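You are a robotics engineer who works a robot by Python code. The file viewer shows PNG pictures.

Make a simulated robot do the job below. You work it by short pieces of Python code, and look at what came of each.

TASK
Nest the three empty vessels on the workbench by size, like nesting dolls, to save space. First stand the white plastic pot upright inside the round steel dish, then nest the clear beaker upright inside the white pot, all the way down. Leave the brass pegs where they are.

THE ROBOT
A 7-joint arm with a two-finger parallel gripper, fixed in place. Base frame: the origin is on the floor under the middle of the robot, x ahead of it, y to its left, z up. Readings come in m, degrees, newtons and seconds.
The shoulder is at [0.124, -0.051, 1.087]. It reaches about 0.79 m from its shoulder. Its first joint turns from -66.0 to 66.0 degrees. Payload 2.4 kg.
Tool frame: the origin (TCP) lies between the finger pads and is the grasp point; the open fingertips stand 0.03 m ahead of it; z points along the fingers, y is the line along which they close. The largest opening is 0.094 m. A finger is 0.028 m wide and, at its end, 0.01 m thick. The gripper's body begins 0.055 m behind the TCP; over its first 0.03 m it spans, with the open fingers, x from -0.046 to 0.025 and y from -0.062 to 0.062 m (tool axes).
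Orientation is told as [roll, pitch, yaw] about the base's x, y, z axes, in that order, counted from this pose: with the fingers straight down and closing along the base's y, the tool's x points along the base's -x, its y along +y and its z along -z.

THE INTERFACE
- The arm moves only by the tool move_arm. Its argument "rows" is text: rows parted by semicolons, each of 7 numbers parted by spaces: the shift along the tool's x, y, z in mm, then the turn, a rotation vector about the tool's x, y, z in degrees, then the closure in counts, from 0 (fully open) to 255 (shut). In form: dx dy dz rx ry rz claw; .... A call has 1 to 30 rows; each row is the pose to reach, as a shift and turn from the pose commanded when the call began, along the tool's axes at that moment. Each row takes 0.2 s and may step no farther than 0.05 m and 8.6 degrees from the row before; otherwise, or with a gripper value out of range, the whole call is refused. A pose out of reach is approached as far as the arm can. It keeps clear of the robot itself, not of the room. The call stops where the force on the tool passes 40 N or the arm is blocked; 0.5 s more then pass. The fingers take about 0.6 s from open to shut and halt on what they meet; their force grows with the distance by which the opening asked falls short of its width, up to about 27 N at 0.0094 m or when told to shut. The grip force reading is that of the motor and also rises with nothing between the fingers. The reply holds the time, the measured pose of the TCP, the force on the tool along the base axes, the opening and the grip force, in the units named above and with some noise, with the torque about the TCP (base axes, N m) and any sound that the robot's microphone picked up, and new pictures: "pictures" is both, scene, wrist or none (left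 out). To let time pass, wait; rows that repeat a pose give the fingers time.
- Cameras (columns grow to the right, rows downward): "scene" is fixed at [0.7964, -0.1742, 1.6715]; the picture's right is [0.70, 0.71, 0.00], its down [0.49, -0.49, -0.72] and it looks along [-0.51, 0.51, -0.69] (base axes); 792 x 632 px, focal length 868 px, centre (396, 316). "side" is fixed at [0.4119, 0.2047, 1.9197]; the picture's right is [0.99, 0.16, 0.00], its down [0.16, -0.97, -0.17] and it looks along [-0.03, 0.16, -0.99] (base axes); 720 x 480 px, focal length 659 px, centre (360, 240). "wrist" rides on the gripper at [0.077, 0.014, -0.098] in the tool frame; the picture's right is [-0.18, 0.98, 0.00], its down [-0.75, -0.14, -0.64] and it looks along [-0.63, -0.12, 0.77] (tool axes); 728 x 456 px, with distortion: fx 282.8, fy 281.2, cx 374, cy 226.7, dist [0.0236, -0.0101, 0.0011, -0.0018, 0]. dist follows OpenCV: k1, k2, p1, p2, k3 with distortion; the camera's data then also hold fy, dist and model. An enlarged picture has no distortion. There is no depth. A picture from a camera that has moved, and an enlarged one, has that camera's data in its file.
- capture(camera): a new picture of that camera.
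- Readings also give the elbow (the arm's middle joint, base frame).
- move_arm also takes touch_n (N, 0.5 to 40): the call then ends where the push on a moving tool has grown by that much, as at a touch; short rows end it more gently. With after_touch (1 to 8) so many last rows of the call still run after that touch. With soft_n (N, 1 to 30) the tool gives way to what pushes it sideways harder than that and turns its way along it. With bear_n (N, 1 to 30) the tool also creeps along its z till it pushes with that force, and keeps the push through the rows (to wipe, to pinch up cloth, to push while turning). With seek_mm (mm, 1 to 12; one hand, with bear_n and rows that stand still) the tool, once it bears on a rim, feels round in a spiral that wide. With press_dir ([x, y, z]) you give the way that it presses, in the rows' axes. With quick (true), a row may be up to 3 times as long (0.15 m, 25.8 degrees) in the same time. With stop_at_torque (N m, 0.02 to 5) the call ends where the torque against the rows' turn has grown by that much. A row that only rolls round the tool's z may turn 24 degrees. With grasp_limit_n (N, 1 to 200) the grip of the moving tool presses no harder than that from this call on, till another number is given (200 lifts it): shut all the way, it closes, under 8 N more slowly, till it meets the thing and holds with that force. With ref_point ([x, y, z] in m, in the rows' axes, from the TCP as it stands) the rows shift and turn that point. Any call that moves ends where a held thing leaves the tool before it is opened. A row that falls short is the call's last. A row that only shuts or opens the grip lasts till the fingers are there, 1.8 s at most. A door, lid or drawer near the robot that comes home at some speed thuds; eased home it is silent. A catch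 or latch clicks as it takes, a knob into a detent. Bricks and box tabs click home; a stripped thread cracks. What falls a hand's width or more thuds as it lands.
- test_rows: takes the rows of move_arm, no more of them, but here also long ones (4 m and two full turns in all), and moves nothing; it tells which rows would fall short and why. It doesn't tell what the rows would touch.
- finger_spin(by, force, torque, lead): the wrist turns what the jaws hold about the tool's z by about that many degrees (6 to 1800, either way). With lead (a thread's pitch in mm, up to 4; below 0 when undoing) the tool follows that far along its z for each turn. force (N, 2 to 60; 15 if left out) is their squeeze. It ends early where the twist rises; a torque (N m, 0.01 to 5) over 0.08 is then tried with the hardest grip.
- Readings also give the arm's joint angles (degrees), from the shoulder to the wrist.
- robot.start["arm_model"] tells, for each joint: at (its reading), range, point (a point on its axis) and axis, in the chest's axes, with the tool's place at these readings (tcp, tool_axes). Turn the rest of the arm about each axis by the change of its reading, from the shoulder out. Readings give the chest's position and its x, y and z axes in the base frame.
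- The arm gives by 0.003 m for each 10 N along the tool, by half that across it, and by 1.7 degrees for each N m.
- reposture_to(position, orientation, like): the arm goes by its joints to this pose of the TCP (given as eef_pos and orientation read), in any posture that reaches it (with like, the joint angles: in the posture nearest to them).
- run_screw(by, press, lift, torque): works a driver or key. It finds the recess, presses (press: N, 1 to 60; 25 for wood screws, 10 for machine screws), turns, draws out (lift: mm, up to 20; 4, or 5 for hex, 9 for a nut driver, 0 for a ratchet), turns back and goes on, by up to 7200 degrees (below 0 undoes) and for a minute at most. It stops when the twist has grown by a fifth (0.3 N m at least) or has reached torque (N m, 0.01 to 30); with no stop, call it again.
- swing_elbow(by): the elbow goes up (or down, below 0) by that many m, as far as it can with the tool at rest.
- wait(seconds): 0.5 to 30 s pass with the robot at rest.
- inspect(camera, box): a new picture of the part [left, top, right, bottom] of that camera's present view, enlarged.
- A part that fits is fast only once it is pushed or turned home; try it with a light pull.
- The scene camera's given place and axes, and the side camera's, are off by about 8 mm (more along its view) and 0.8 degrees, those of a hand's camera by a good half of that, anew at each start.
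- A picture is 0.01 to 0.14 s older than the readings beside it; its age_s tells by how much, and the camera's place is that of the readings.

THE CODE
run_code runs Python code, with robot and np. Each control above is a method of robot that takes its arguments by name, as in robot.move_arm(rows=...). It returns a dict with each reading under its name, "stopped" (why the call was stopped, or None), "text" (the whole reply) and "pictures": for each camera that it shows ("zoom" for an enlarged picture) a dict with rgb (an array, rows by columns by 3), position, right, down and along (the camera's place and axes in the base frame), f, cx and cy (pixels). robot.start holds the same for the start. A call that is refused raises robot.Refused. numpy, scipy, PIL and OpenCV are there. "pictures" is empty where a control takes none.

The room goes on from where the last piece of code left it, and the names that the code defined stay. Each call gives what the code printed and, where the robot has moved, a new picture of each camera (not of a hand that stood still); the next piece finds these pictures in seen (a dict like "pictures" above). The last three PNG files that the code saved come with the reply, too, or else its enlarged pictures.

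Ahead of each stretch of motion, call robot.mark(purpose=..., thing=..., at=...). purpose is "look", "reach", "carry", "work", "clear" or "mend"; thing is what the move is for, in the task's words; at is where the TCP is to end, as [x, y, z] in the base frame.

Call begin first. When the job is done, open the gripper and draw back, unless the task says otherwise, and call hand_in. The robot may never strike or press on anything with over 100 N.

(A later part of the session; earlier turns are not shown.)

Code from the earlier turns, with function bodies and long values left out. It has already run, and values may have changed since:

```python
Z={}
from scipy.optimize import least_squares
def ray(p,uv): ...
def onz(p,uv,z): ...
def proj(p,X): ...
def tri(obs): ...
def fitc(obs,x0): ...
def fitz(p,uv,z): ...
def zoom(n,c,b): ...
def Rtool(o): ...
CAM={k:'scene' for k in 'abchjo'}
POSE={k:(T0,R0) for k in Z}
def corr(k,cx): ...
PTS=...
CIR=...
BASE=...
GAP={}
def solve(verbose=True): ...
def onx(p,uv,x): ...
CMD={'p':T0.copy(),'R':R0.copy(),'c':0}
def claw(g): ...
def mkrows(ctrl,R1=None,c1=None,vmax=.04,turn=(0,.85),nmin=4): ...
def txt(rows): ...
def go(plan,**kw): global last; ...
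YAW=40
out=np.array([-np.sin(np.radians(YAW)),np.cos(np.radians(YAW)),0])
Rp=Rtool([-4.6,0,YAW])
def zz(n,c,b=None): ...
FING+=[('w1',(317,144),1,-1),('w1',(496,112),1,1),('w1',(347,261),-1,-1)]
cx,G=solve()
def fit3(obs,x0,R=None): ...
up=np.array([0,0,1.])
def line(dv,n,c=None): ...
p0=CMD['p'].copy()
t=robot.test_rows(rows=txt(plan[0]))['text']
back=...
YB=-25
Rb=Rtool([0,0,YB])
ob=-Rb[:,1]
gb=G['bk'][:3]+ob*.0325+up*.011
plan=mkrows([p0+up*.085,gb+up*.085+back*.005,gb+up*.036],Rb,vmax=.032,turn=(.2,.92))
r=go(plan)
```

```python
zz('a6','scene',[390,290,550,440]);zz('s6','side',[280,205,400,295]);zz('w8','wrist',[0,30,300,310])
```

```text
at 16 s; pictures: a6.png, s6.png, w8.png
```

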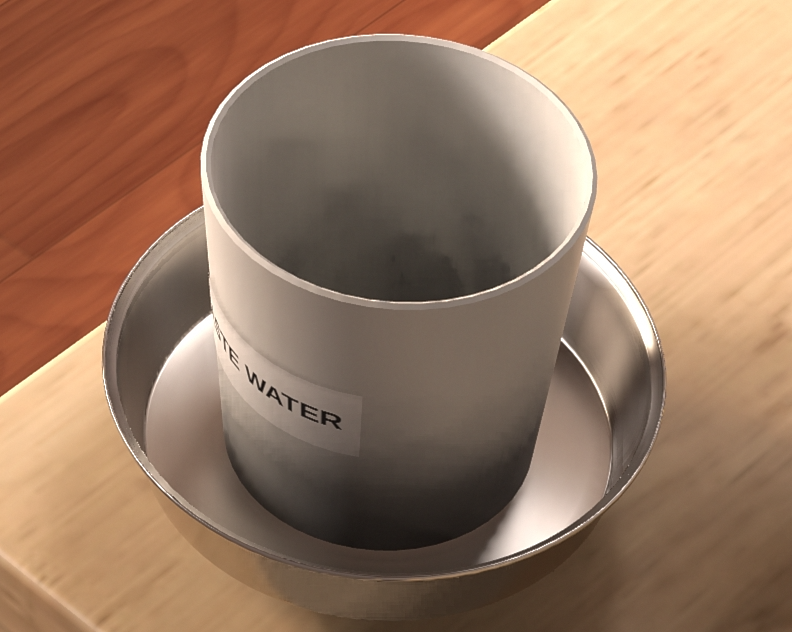

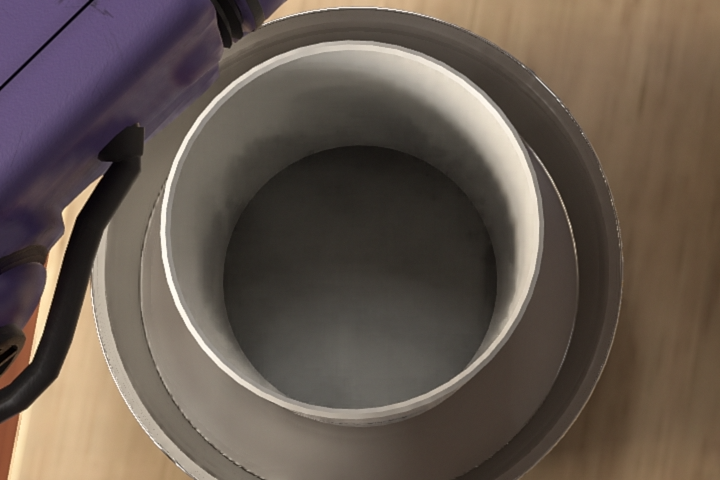

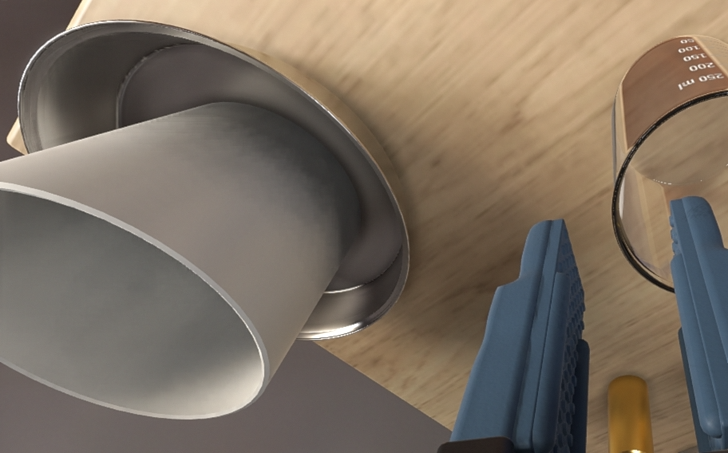

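```python
CIR['bk'].append(('w7',[(400,123),(340,136),(285,169),(240,222),(222,290),(237,354),(280,398),(455,129),(450,391)]))
BASE['bk'].append(('w7',[(335,46),(280,63),(240,102),(224,150),(385,59)]))
PTS['spout']=[('e',(472,80)),('b',(568,178)),('w7',(551,277))]
PTS['cloth2'].append(('w7',(628,296)))
CIR['dish'].append(('w8',[(17,100),(45,43),(125,19),(220,42),(310,98),(380,175),(410,255),(385,312),(325,339)]))
CIR['dish'].append(('w6',[(192,140),(210,68),(260,14),(480,30),(545,100),(574,195),(560,265)]))
CIR['pot2']=[('a6',[(385,33),(300,50),(230,97),(200,165),(225,240),(300,291),(405,310),(500,294),(570,250),(598,180),(570,108),(490,53)]),('s6',[(355,40),(260,64),(190,130),(160,235),(190,332),(260,399),(350,421),(450,394),(520,322),(545,230),(518,133),(445,62)]),('w8',[(0,182),(90,207),(180,255),(250,322),(270,375),(240,410),(185,419),(100,405),(0,364)])]
FING+=[('w7',(155,306),1,-1),('w7',(304,280),1,1),('a5',(379,289),-1,1)]
def solve():
    names=list(PTS);cn=list(CIR)
    x0=[np.zeros(18),[.014,.002,.03,.9]]+[tri([(Z[k],uv) for k,uv in PTS[n]])[0] for n in names]+[{'pot':[.61,.3,1,.05,.045],'bk':[.46,.53,.99,.035,.033],'dish':[.37,.35,.94,.075,.06],'pot2':[.37,.35,1.01,.05,.06]}[n] for n in cn]+[[0.]]
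    x0=np.concatenate(x0)
    def f(x,rep=False):
        cx={'scene':x[:6],'side':x[6:12],'wrist':x[12:18]};C={k:corr(k,cx) for k in CAM};r={}
        sg=np.array([.006,.006,.011,.011,.011,.011])
        r['prior']=np.r_[x[:6]/sg,x[6:12]/sg,x[12:18]/sg/.6,(x[18]-.014)/.0005,(x[19]-.001)/.002,(x[20]-.03)/.002,x[-1]/.002]
        zt=x[21];i=22
        def e(k,X,uv,s=.0007):
            p=C[k];return (proj(p,X)[0]-uv)/p['f']*((X-p['position'])@p['along'])/s
        for n in names:
            X=x[i:i+3];i+=3
            r[n]=np.concatenate([e(k,X,uv,.002 if k in('side','scene') else .0007) for k,uv in PTS[n]])
            if n=='corner': r['z'+n]=[(X[2]-zt+.001)/.001]
            if n.startswith('cloth'): r['z'+n]=[(X[2]-zt-.003)/.002]
        for n in cn:
            c=x[i:i+5];i+=5
            r['c'+n]=np.concatenate([np.linalg.norm(onz(C[k],uv,c[2])[:,:2]-c[:2],axis=1)-c[3] for k,uv in CIR[n]])/.001
            if n in BASE: r['b'+n]=np.concatenate([np.linalg.norm(onz(C[k],uv,zt+.001)[:,:2]-c[:2],axis=1)-c[4] for k,uv in BASE[n]])/.001
            else: r['b'+n]=[(c[4]-.06)]
        r['fing']=np.concatenate([e(k,POSE[k][0]+POSE[k][1]@[sx*x[18],sy*(GAP.get(k,.094+x[-1])/2+x[19]),x[20]],uv,.001) for k,uv,sx,sy in FING])
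        B=onz(C['i'],[(337,71),(430,370),(256,433),(166,131)],0.025)
        r['base']=np.r_[B.mean(0)[:2]/[.004,.002],(B[0,0]-B[2,0])/.003]
        if rep:
            print({k:round(float(np.sqrt(np.mean(np.square(v)))),2) for k,v in r.items()});print(r['fing'].round(1))
        return np.concatenate(list(r.values()))
    s=least_squares(f,x0,x_scale=.01);x=s.x
    f(x,True)
    cx={'scene':x[:6],'side':x[6:12],'wrist':x[12:18]}
    for k in cx: print(k,(cx[k][:3]*1e3).round(1),np.degrees(cx[k][3:]).round(2))
    print('fing,zt',x[18:22].round(4),x[-1]);i=22;out={'zt':x[21]}
    for n in names: out[n]=x[i:i+3];i+=3
    for n in cn: out[n]=x[i:i+5];print(n,x[i:i+5].round(4));i+=5
    print(out['dishfloor'],out['spout'])
    return cx,out
cx,G=solve();C={k:corr(k,cx) for k in CAM}
for k,uv in CIR['bk']: print(k,fitz(C[k],uv,G['bk'][2]))
print(fitz(C['s6'],[(360,145),(290,165),(240,217),(224,285),(245,355),(430,164),(480,215),(497,282),(480,345)],G['dishfloor'][2]+.003))
```

```text
{'prior': 0.86, 'corner': 0.22, 'zcorner': 0.27, 'cloth1': 0.47, 'zcloth1': 0.44, 'cloth2': 0.48, 'zcloth2': 0.94, 'peg1': 0.2, 'peg2': 0.07, 'peg3': 0.36, 'plate1': 0.36, 'plate2': 0.02, 's1': 0.45, 's2': 0.49, 's3': 0.41, 'dishfloor': 0.07, 'spout': 0.45, 'cpot': 0.33, 'bpot': 0.65, 'cbk': 0.44, 'bbk': 0.42, 'cdish': 0.74, 'bdish': 0.0, 'cpot2': 0.47, 'bpot2': 0.0, 'fing': 1.02, 'base': 1.54}
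[ 0.5  0.8  0.9  1.6  0.9  1.   0.8  1.8 -0.3  0.1 -0.1  0.6 -0.2  0.6 -0.7 -0.1 -0.9  0.4 -0.6 -3.6 -0.3  0.2  0.1  0.4 -0.2  1. ]
scene [-5.1  3.9 14.3] [ 0.4  -0.42 -0.01]
side [0.3 0.5 1.4] [ 0.29  0.52 -0.28]
wrist [-5.6 -3.8 11.1] [-0.77  0.17 -0.13]
fing,zt [0.0142 0.0011 0.0289 0.9007] -0.0002563988292559315
pot [0.6022 0.2946 1.0009 0.0497 0.0424]
bk [0.4603 0.5282 0.9947 0.0356 0.0338]
dish [0.3676 0.3453 0.9428 0.0748 0.06  ]
pot2 [0.3681 0.3446 1.0151 0.0501 0.06  ]
[0.36787797 0.34529222 0.91372268] [0.47950616 0.56147795 0.99560381]
b (array([0.4603, 0.5281, 0.0359]), np.float64(0.0005))
e (array([0.4599, 0.528 , 0.0354]), np.float64(0.0001))
w7 (array([0.4607, 0.5282, 0.0356]), np.float64(0.0001))
(array([0.3679, 0.3453, 0.0393]), np.float64(0.0001))
at 16 s; pictures: none, as the robot has not moved
```

```python
bk0=np.array([.4605,.5282,.9947])
gb=bk0+ob*.0325+up*.011;print(gb)
robot.mark(purpose='reach',thing='clear beaker',at=gb.round(4).tolist())
r=go(mkrows([gb],vmax=.014))
r=go(line(np.zeros(3),1,255),grasp_limit_n=25)
zz('a7','scene',[550,220,730,400]);zz('w9','wrist',[300,50,620,290])
```

```text
[0.44676491 0.498745   1.0057    ]
t: 17.2
eef_pos: [0.4463, 0.4987, 1.0058]
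orientation: [0.0, 0.1, -25.1]
wrist_force: [0.0, -0.4, -0.1]
ft_torque: [0.0, -0.02, -0.02]
finger_gap: 0.0281
grasp_force: 0.1
joint angles: [-32.0, -20.0, 63.0, 37.8, 0.2, 79.1, 77.0]
elbow: [0.2803, 0.2865, 1.2312]
joints allow a turn about the tool's z of: [100.0, -250.0]
chest position: [-0.0001, 0.0004, 1.1203]
chest axes: [[1.0, 0.0, 0.0], [0.0, 1.0, 0.0], [0.0, 0.0, 1.0]]
t: 18.0
eef_pos: [0.4464, 0.4989, 1.0061]
orientation: [0.1, 0.1, -25.1]
wrist_force: [0.6, 1.1, 0.4]
mean force: [0.19, 0.27, 0.03]
ft_torque: [0.06, 0.01, 0.02]
finger_gap: 0.0062
grasp_force: 26.8
joint angles: [-32.0, -20.0, 63.0, 37.8, 0.3, 79.0, 77.0]
elbow: [0.2803, 0.2865, 1.2312]
joints allow a turn about the tool's z of: [100.0, -250.0]
chest position: [-0.0001, 0.0004, 1.1203]
chest axes: [[1.0, 0.0, 0.0], [0.0, 1.0, 0.0], [0.0, 0.0, 1.0]]
at 18 s; pictures: scene, wrist, side, a7.png, w9.png
```

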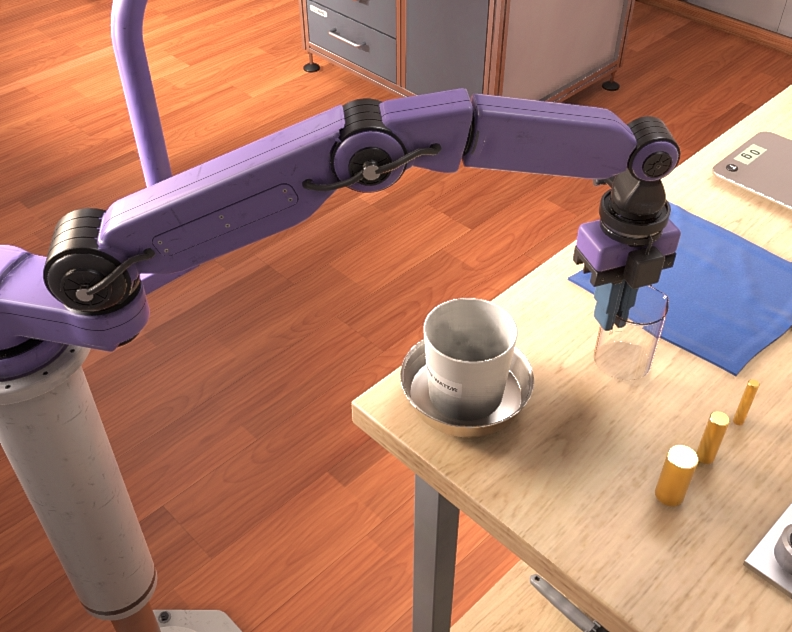

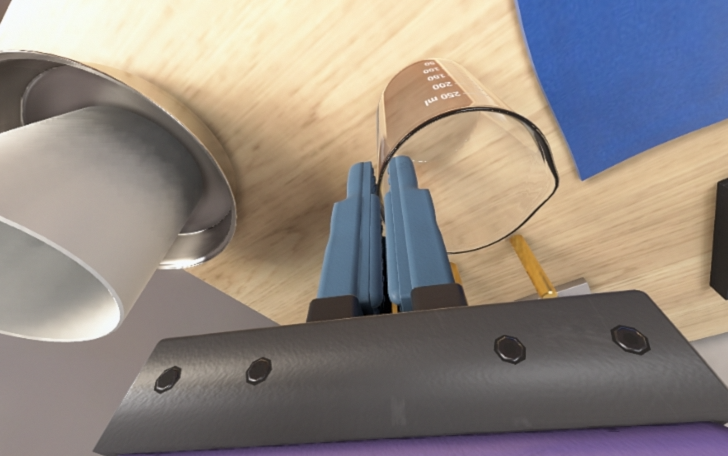

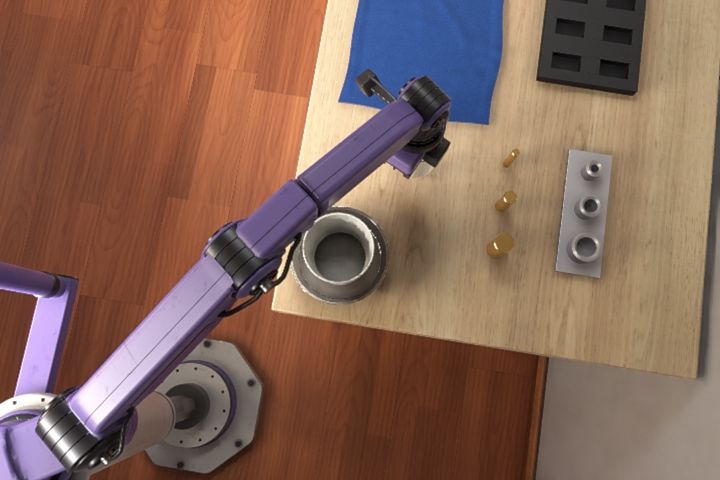

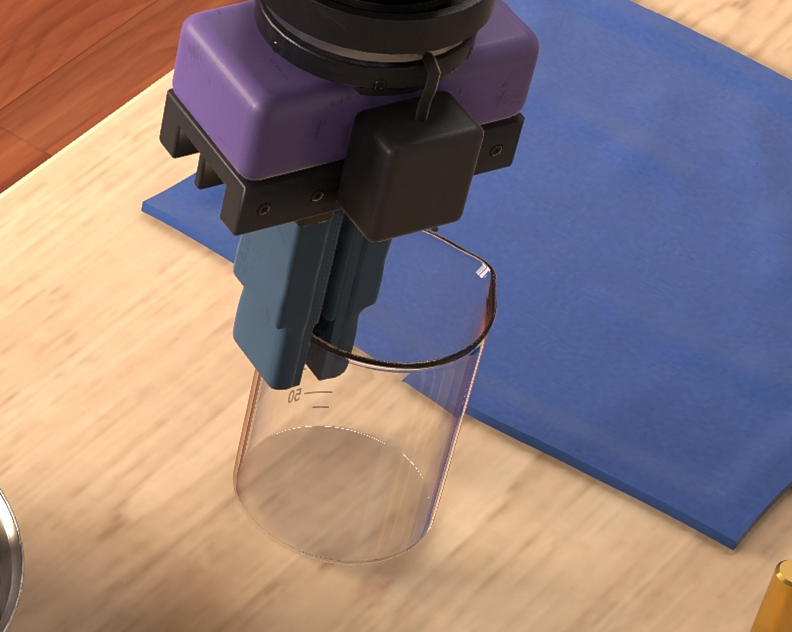

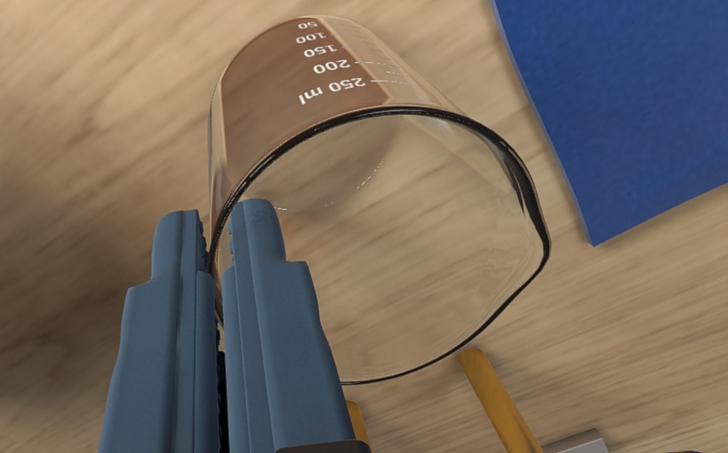

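```python
C={k:corr(k,cx) for k in CAM}
rim9=[(400,106),(340,115),(280,145),(235,190),(213,240),(460,113),(350,385),(420,369)]
base9=[(315,14),(265,31),(225,68),(209,115),(365,27)]
a=fitz(C['w9'],rim9,.9947);b=fitz(C['w9'],base9,.9017);print(a,b)
print(fitz(C['a7'],[(233,487),(252,527),(300,555),(350,563),(400,552),(427,530)],.9017))
p0=np.array(last['eef_pos']);offb=p0[:2]-a[0][:2];print(offb,Rb.T@np.r_[-offb,0])
potc=np.array([.3681,.3448])
tgt=potc-ob[:2]*.003+offb
zdown=p0[2]+(.9137+.003-.9007);zabove=p0[2]+(1.0151+.012-.9007)
top=np.r_[tgt,zabove];d=top-p0;d[2]=0
plan=mkrows([p0+up*.045,p0+d*.2+up*.152,p0+d+up*.156,top],vmax=.027)
B=plan[1]-np.r_[offb,p0[2]-.9007];dd=np.linalg.norm(B[:,:2]-potc,axis=1)
print(np.c_[B,dd].round(3))
t=robot.test_rows(rows=txt(plan[0]))['text'];print(t)
ok=all(b[2]>1.03 for b,e in zip(B,dd) if .009<e<.115);print(ok)
if ok and 'every row' in t:
    robot.mark(purpose='carry',thing='clear beaker',at=np.r_[tgt,zdown].round(4).tolist())
    r=go(plan);print(CMD['p'])
    zz('a8','scene',[390,190,570,390]);zz('w10','wrist',[300,20,620,290]);zz('s8','side',[280,190,410,300])
```

```text
(array([0.4584, 0.5269, 0.0358]), np.float64(0.0002)) (array([0.4591, 0.5269, 0.0345]), np.float64(0.0002))
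(array([0.4572, 0.5266, 0.0339]), np.float64(0.0004))
[-0.012 -0.028] [0.00095762 0.03044804 0.        ]
[[0.459 0.527 0.906 0.203]
 [0.458 0.526 0.922 0.202]
 [0.457 0.523 0.944 0.199]
 [0.454 0.518 0.969 0.193]
 [0.451 0.511 0.993 0.186]
 [0.446 0.501 1.016 0.175]
 [0.438 0.486 1.034 0.157]
 [0.428 0.466 1.046 0.135]
 [0.417 0.444 1.052 0.111]
 [0.406 0.421 1.055 0.086]
 [0.395 0.399 1.055 0.06 ]
 [0.384 0.376 1.052 0.035]
 [0.374 0.357 1.044 0.014]
 [0.37  0.348 1.033 0.004]
 [0.369 0.348 1.027 0.003]]
every row is in reach
True
t: 21.4
eef_pos: [0.3564, 0.3195, 1.1334]
orientation: [0.0, 0.1, -25.1]
wrist_force: [0.1, -0.8, -0.9]
ft_torque: [-0.01, -0.02, 0.01]
finger_gap: 0.0061
grasp_force: 27.0
joint angles: [-11.6, -40.8, 16.1, 92.6, 0.2, 71.3, 77.3]
elbow: [0.1945, 0.1087, 1.3925]
joints allow a turn about the tool's z of: [100.0, -250.0]
chest position: [-0.0001, 0.0004, 1.1203]
chest axes: [[1.0, 0.0, 0.0], [0.0, 1.0, 0.0], [0.0, 0.0, 1.0]]
[0.35736785 0.31951892 1.1325    ]
at 21 s; pictures: scene, wrist, side, a8.png, w10.png, s8.png
```

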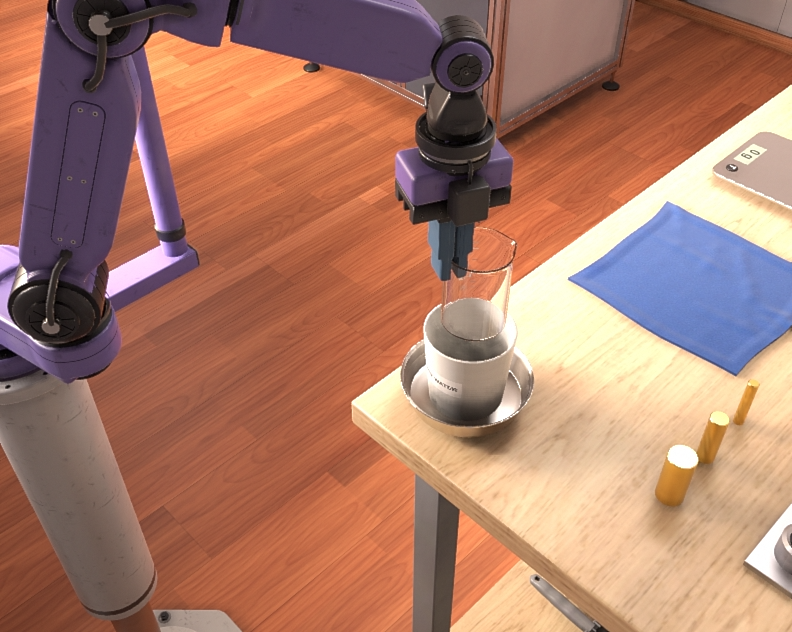

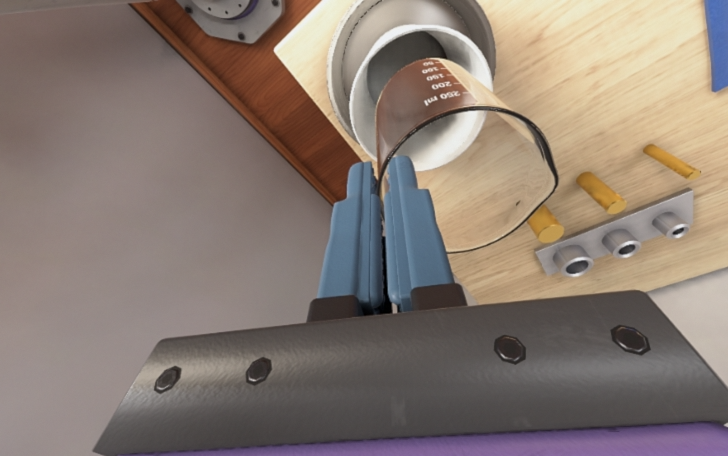

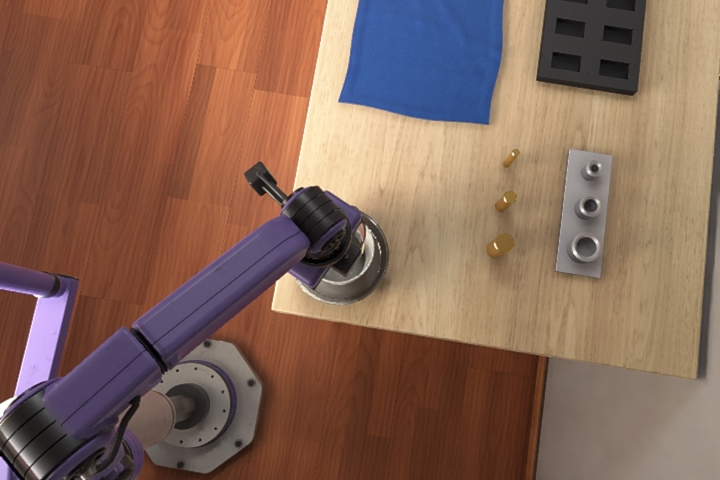

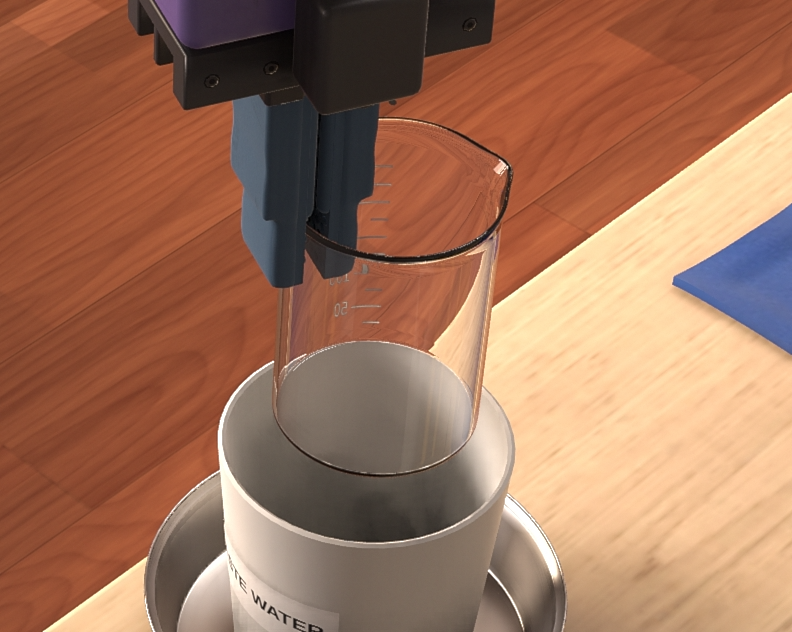

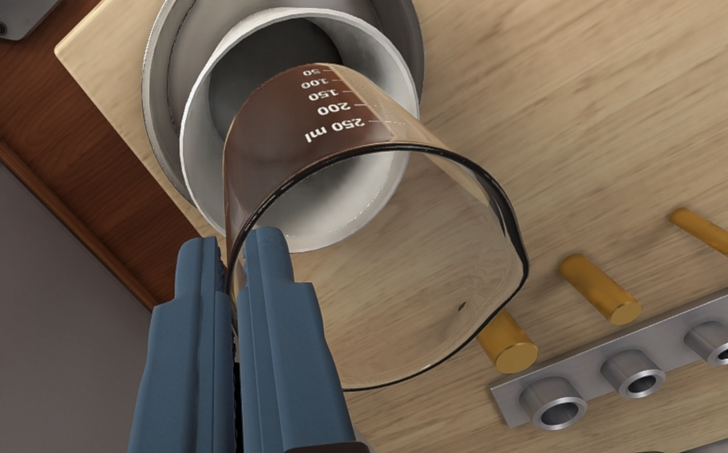

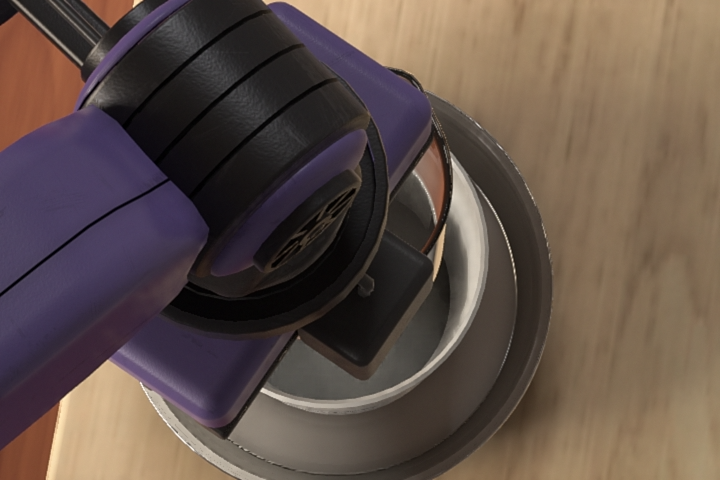

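```python
C={k:corr(k,cx) for k in CAM}
p=np.array(last['eef_pos']);zb=p[2]-(1.0061-.9017);zr=p[2]-(1.0061-.9947)
pw=fitz(C['w10'],[(295,7),(235,29),(195,82),(179,150),(192,200),(305,252),(360,228),(400,180),(419,105),(395,48),(350,15)],1.0151)
bw=fitz(C['w10'],[(320,63),(275,75),(240,109),(223,160),(360,73)],zb)
rw=fitz(C['w10'],[(400,142),(340,151),(290,178),(248,219),(228,270),(450,150),(350,391),(410,377)],zr)
bs=fitz(C['a8'],[(273,412),(290,445),(330,469),(380,477),(430,469),(465,447)],zb)
rs=fitz(C['a8'],[(400,117),(440,125),(310,233),(350,256),(405,265),(460,255),(495,229)],zr)
ps=fitz(C['a8'],[(218,437),(235,388),(270,361),(240,497),(300,536),(370,548),(450,531),(503,490),(515,447),(495,396)],1.0151)
for n,v in dict(pw=pw,bw=bw,rw=rw,ps=ps,bs=bs,rs=rs).items(): print(n,v,(Rb.T@np.r_[v[0][:2]-p[:2],0]*1e3).round(1))
```

```text
pw (array([0.3658, 0.3464, 0.0493]), np.float64(0.0005)) [ 2.8 28.4  0. ]
bw (array([0.368 , 0.3493, 0.0344]), np.float64(0.0001)) [ 2.1 31.9  0. ]
rw (array([0.3677, 0.3504, 0.0355]), np.float64(0.0003)) [ 2.8 32.8  0. ]
ps (array([0.3676, 0.3451, 0.0501]), np.float64(0.0004)) [ 0.7 27.9  0. ]
bs (array([0.3675, 0.349 , 0.0347]), np.float64(0.0002)) [ 2.4 31.4  0. ]
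rs (array([0.3689, 0.3493, 0.0359]), np.float64(0.0006)) [ 1.3 32.3  0. ]
at 21 s; pictures: none, as the robot has not moved
```

```python
xy=p[:2]+Rb[:2,0]*.0005
r=go(mkrows([np.r_[xy,1.047]],vmax=.018));print(CMD['p'])
zz('a9','scene',[400,260,540,380]);zz('w11','wrist',[290,30,620,290])
```

```text
t: 23.3
eef_pos: [0.3568, 0.3213, 1.0481]
orientation: [0.0, 0.1, -25.1]
wrist_force: [-0.5, 0.6, -1.2]
ft_torque: [-0.03, 0.04, -0.03]
finger_gap: 0.0061
grasp_force: 26.5
joint angles: [-10.4, -42.2, 22.5, 102.7, 0.2, 54.8, 77.5]
elbow: [0.2135, 0.1311, 1.3803]
joints allow a turn about the tool's z of: [100.0, -250.0]
chest position: [-0.0001, 0.0004, 1.1203]
chest axes: [[1.0, 0.0, 0.0], [0.0, 1.0, 0.0], [0.0, 0.0, 1.0]]
[0.35594685 0.31971131 1.047     ]
at 23 s; pictures: scene, wrist, side, a9.png, w11.png
```

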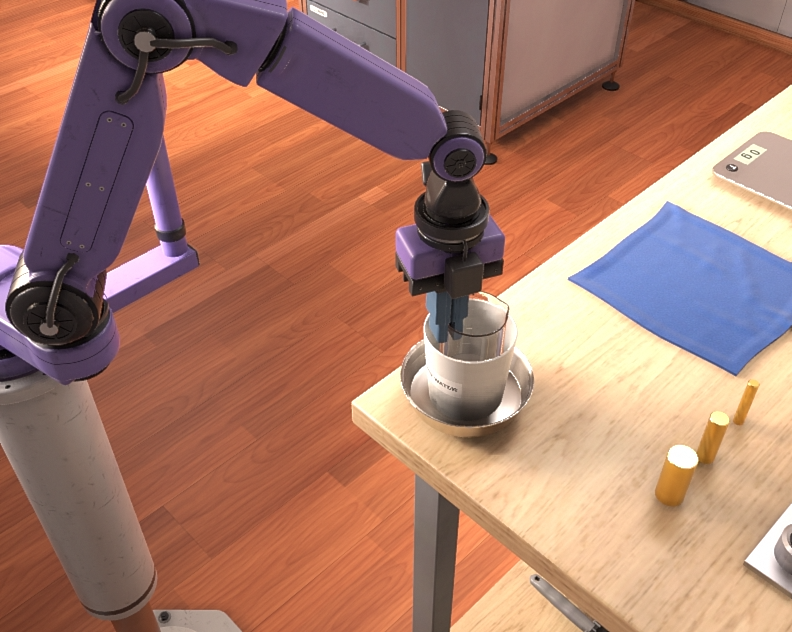

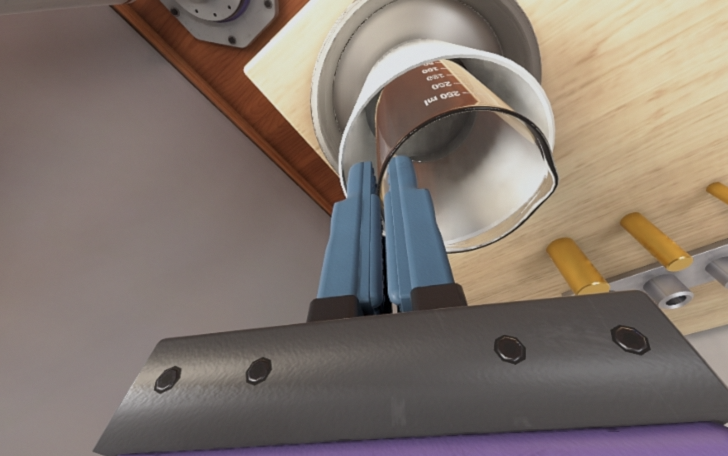

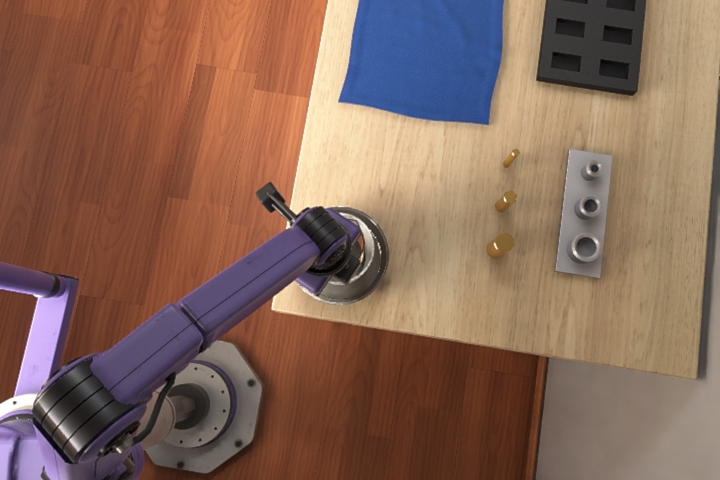

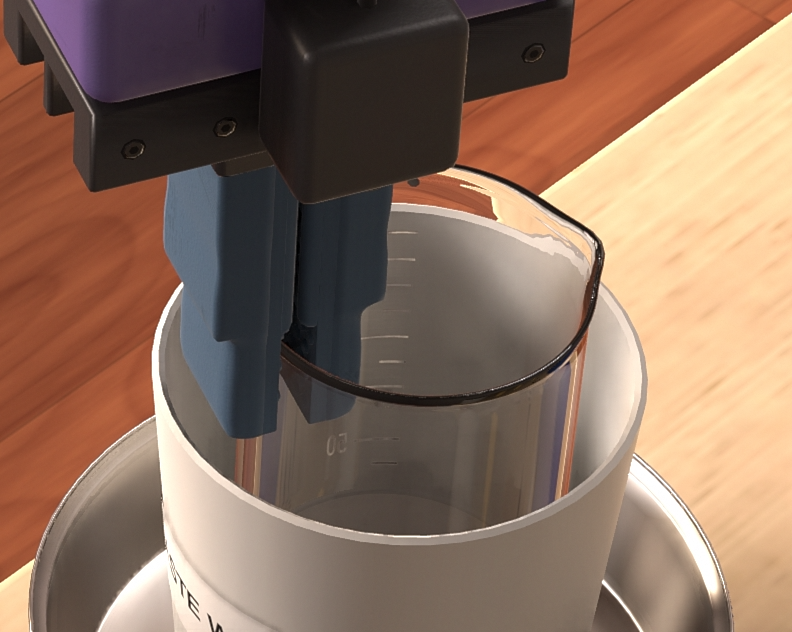

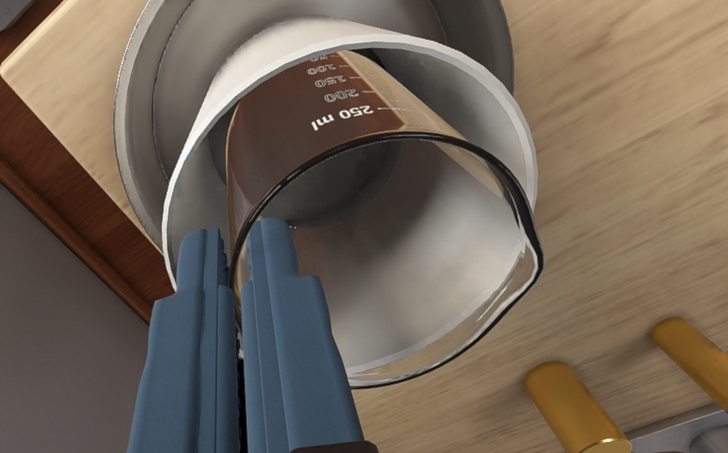

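```python
steps=np.cumsum([3,4,4,3.5,3,2.5,1.5]+[1.1]*10)
rows=[[0,0,s,0,0,0,255] for s in steps]
r=go((rows,None,dict(p=CMD['p']-up*steps[-1]/1e3)),touch_n=2)
zz('a10','scene',[400,270,540,390]);zz('w12','wrist',[290,30,620,290]);zz('s10','side',[280,190,410,300])
```

```text
t: 25.8
eef_pos: [0.3568, 0.3197, 1.0247]
orientation: [0.1, 0.1, -25.1]
wrist_force: [0.0, 0.0, -0.3]
ft_torque: [0.07, 0.0, -0.04]
finger_gap: 0.0061
grasp_force: 27.1
joint angles: [-10.2, -42.5, 24.7, 104.8, 0.3, 50.3, 77.5]
elbow: [0.2219, 0.1407, 1.374]
joints allow a turn about the tool's z of: [100.0, -250.0]
chest position: [-0.0001, 0.0004, 1.1203]
chest axes: [[1.0, 0.0, 0.0], [0.0, 1.0, 0.0], [0.0, 0.0, 1.0]]
stopped in row 10: the force on the tool changed by as much as was asked; the commanded pose now lies on the row's line, as far along as the tool got
at 26 s; pictures: scene, wrist, side, a10.png, w12.png, s10.png
```

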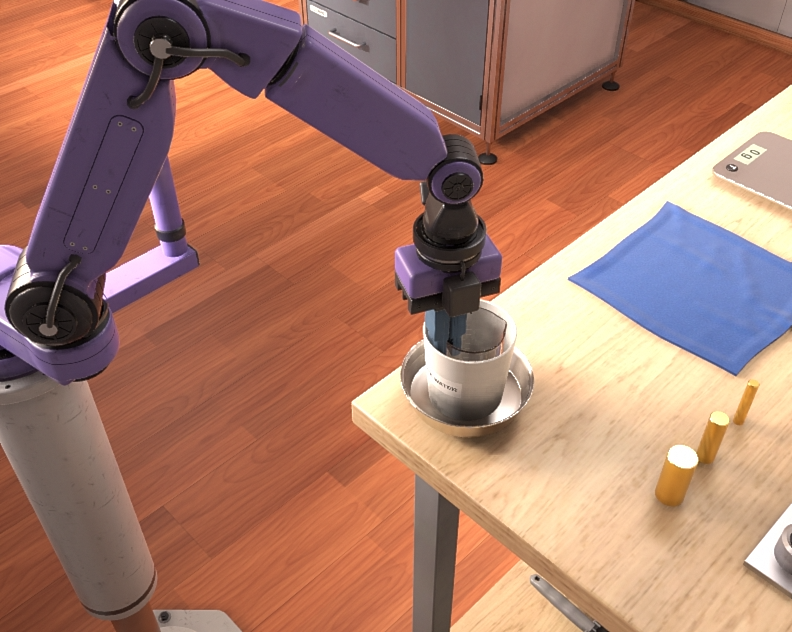

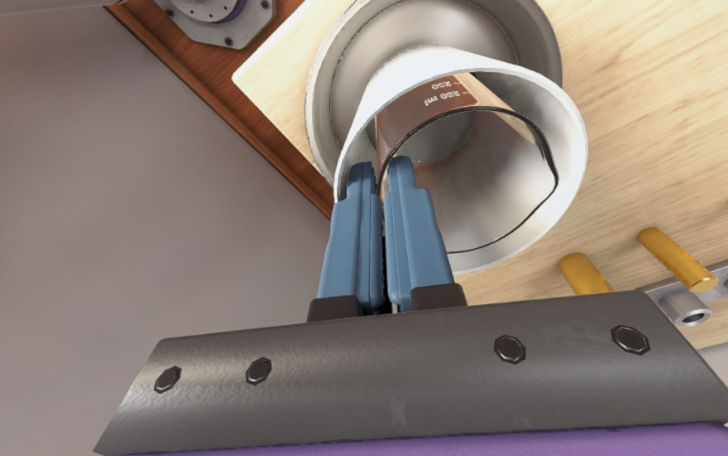

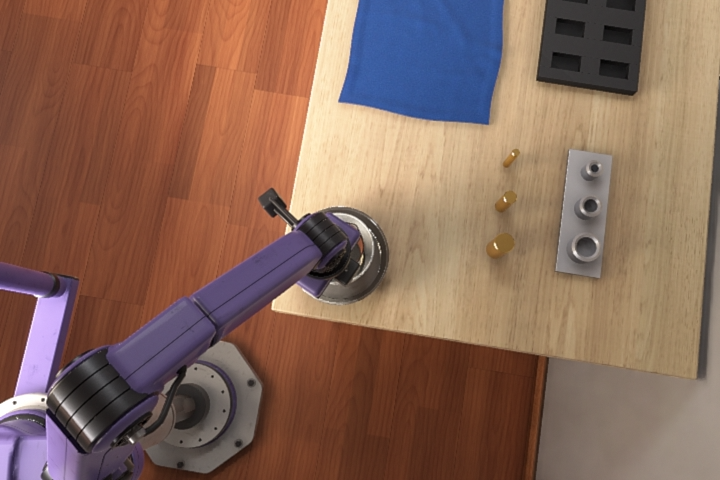

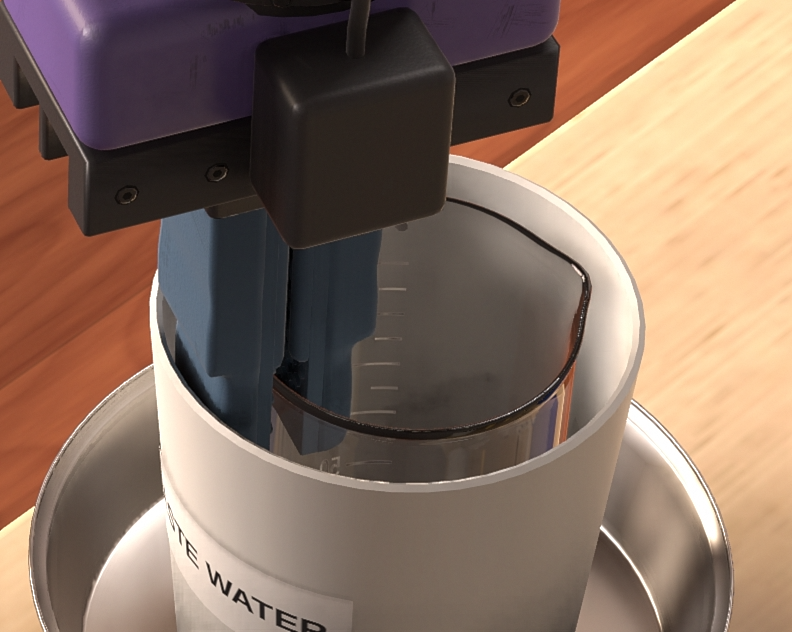

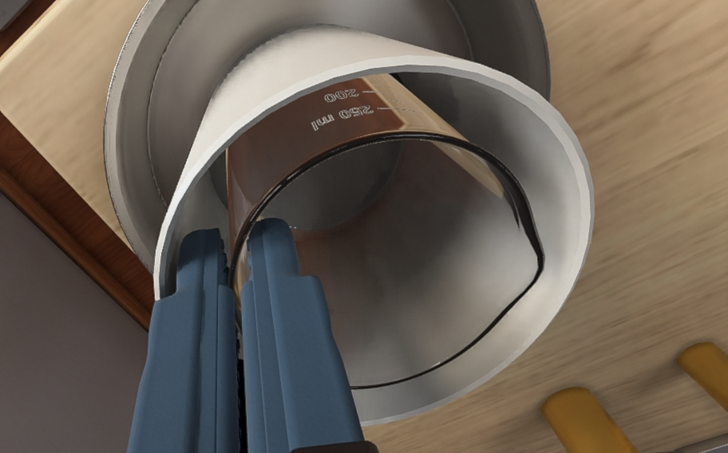

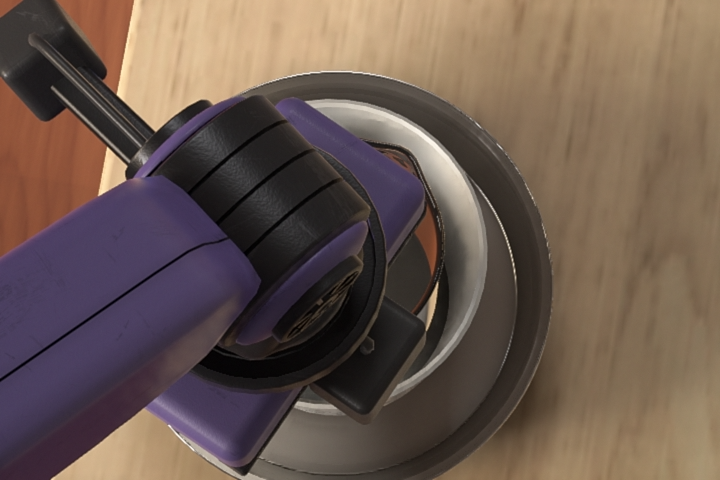

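```python
CMD['R']=Rb
p0=CMD['p'].copy();end=p0+np.array([-.01,-.09,.16])
robot.mark(purpose='clear',thing='clear beaker',at=end.round(4).tolist())
r=go(line(np.zeros(3),1,claw(.0105)))
zz('a11','scene',[400,270,540,390]);zz('w13','wrist',[290,30,620,290])
```

```text
t: 26.5
eef_pos: [0.3569, 0.3198, 1.0249]
orientation: [0.3, 0.1, -24.9]
wrist_force: [0.3, 0.4, 1.0]
mean force: [0.14, 0.23, 0.26]
ft_torque: [0.05, -0.01, 0.03]
finger_gap: 0.0098
grasp_force: 0.1
joint angles: [-10.2, -42.5, 24.7, 104.8, 0.3, 50.3, 77.5]
elbow: [0.2219, 0.1407, 1.374]
joints allow a turn about the tool's z of: [100.0, -250.0]
chest position: [-0.0001, 0.0004, 1.1203]
chest axes: [[1.0, 0.0, 0.0], [0.0, 1.0, 0.0], [0.0, 0.0, 1.0]]
at 27 s; pictures: scene, wrist, side, a11.png, w13.png
```

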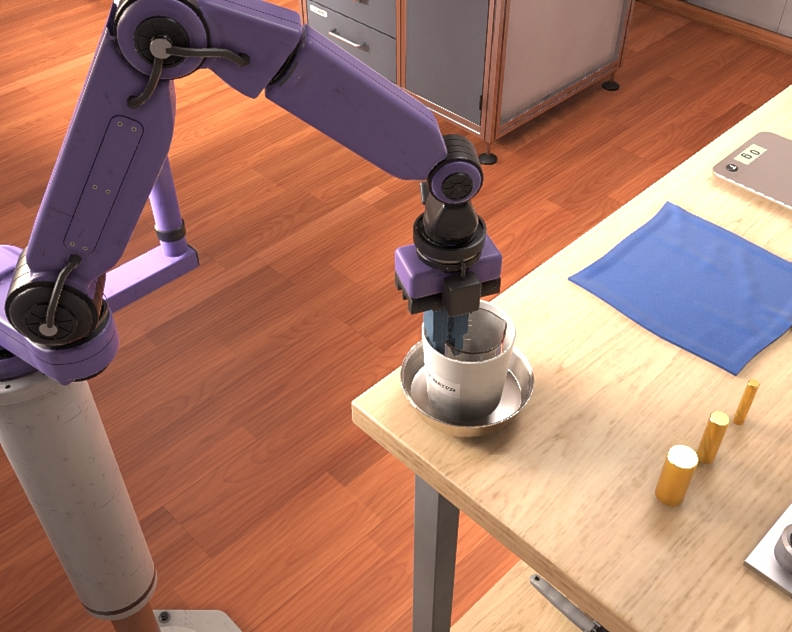

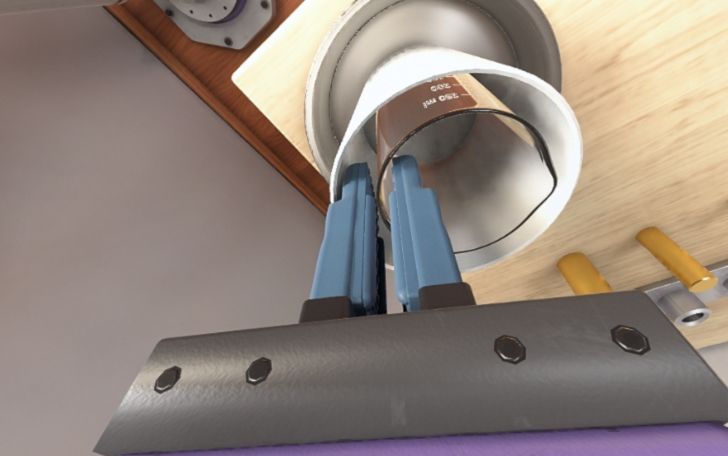

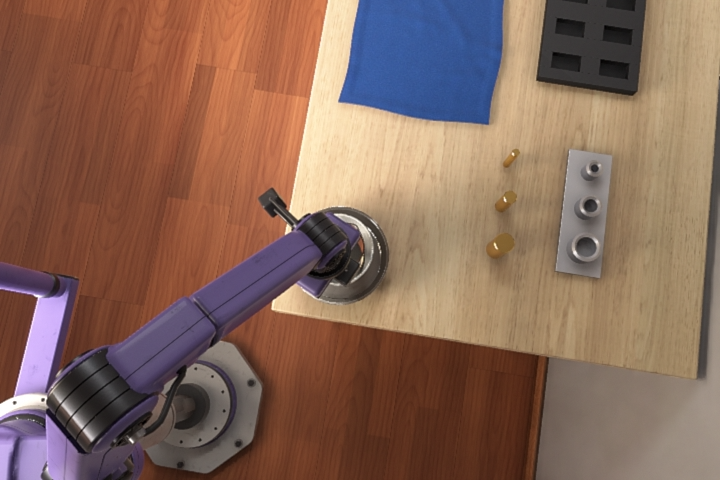

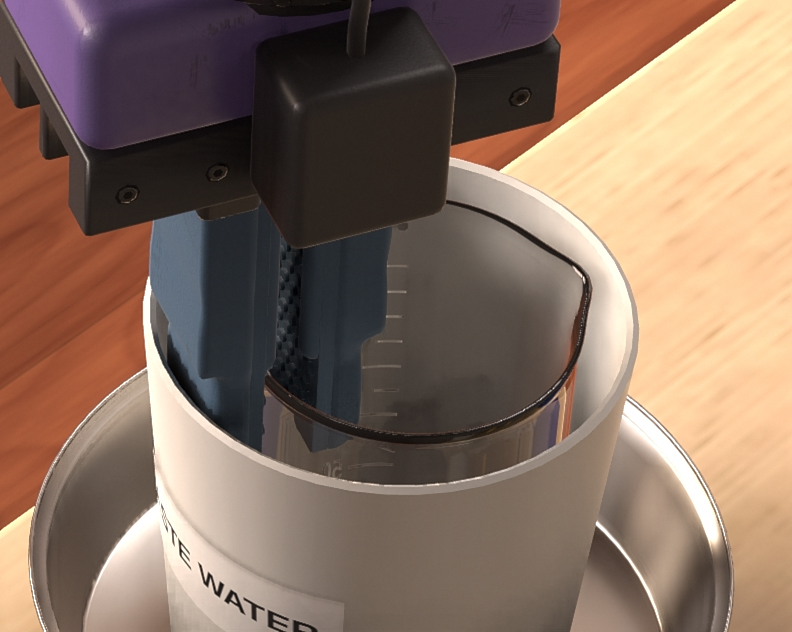

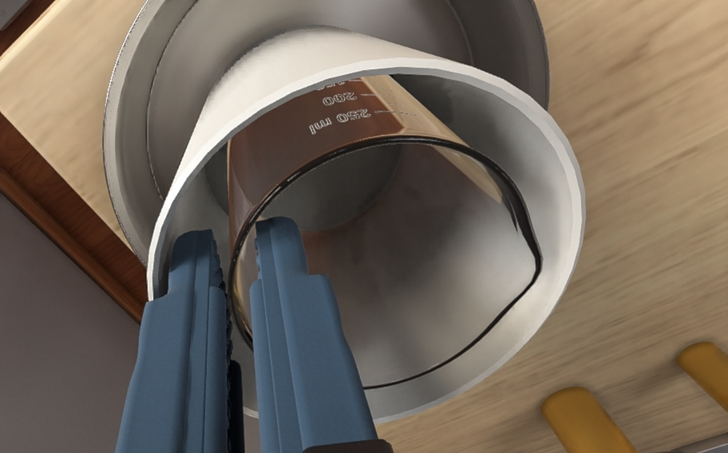

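```python
c=CMD['c']
rows=[[0,.8,-1.5,0,0,0,c],[0,1.1,-5,0,0,0,c],[0,1.2,-11,0,0,0,c],[0,1.3,-19,0,0,0,c],[0,1.4,-30,0,0,0,c],[0,1.4,-45,0,0,0,c]]
e=Rb.T@(end-p0)*1e3
for f,z,cc in[(.02,-64,c),(.1,-87,180),(.25,-110,120),(.47,-130,60),(.7,-145,0),(.88,-155,0),(.97,-159,0),(1,-160,0)]:
    rows.append([e[0]*f,1.4*(1-f)+e[1]*f,z,0,0,0,cc])
t=robot.test_rows(rows=txt(rows))['text'];print(t)
if 'every row' in t:
    r=go((rows,None,dict(p=end,c=0)))
    zz('a12','scene',[390,290,550,440]);zz('w14','wrist',[380,0,680,200]);zz('s12','side',[280,205,400,295])
```

```text
every row is in reach
t: 29.6
eef_pos: [0.3452, 0.2281, 1.1849]
orientation: [0.0, -0.1, -24.8]
wrist_force: [0.2, 0.3, -0.8]
ft_torque: [0.03, 0.0, 0.0]
finger_gap: 0.0941
grasp_force: 0.0
joint angles: [-6.1, -39.4, 1.2, 100.3, 0.0, 78.4, 70.4]
elbow: [0.1584, 0.0358, 1.4098]
joints allow a turn about the tool's z of: [110.0, -240.0]
chest position: [-0.0001, 0.0004, 1.1203]
chest axes: [[1.0, 0.0, 0.0], [0.0, 1.0, 0.0], [0.0, 0.0, 1.0]]
at 30 s; pictures: scene, wrist, side, a12.png, w14.png, s12.png
```

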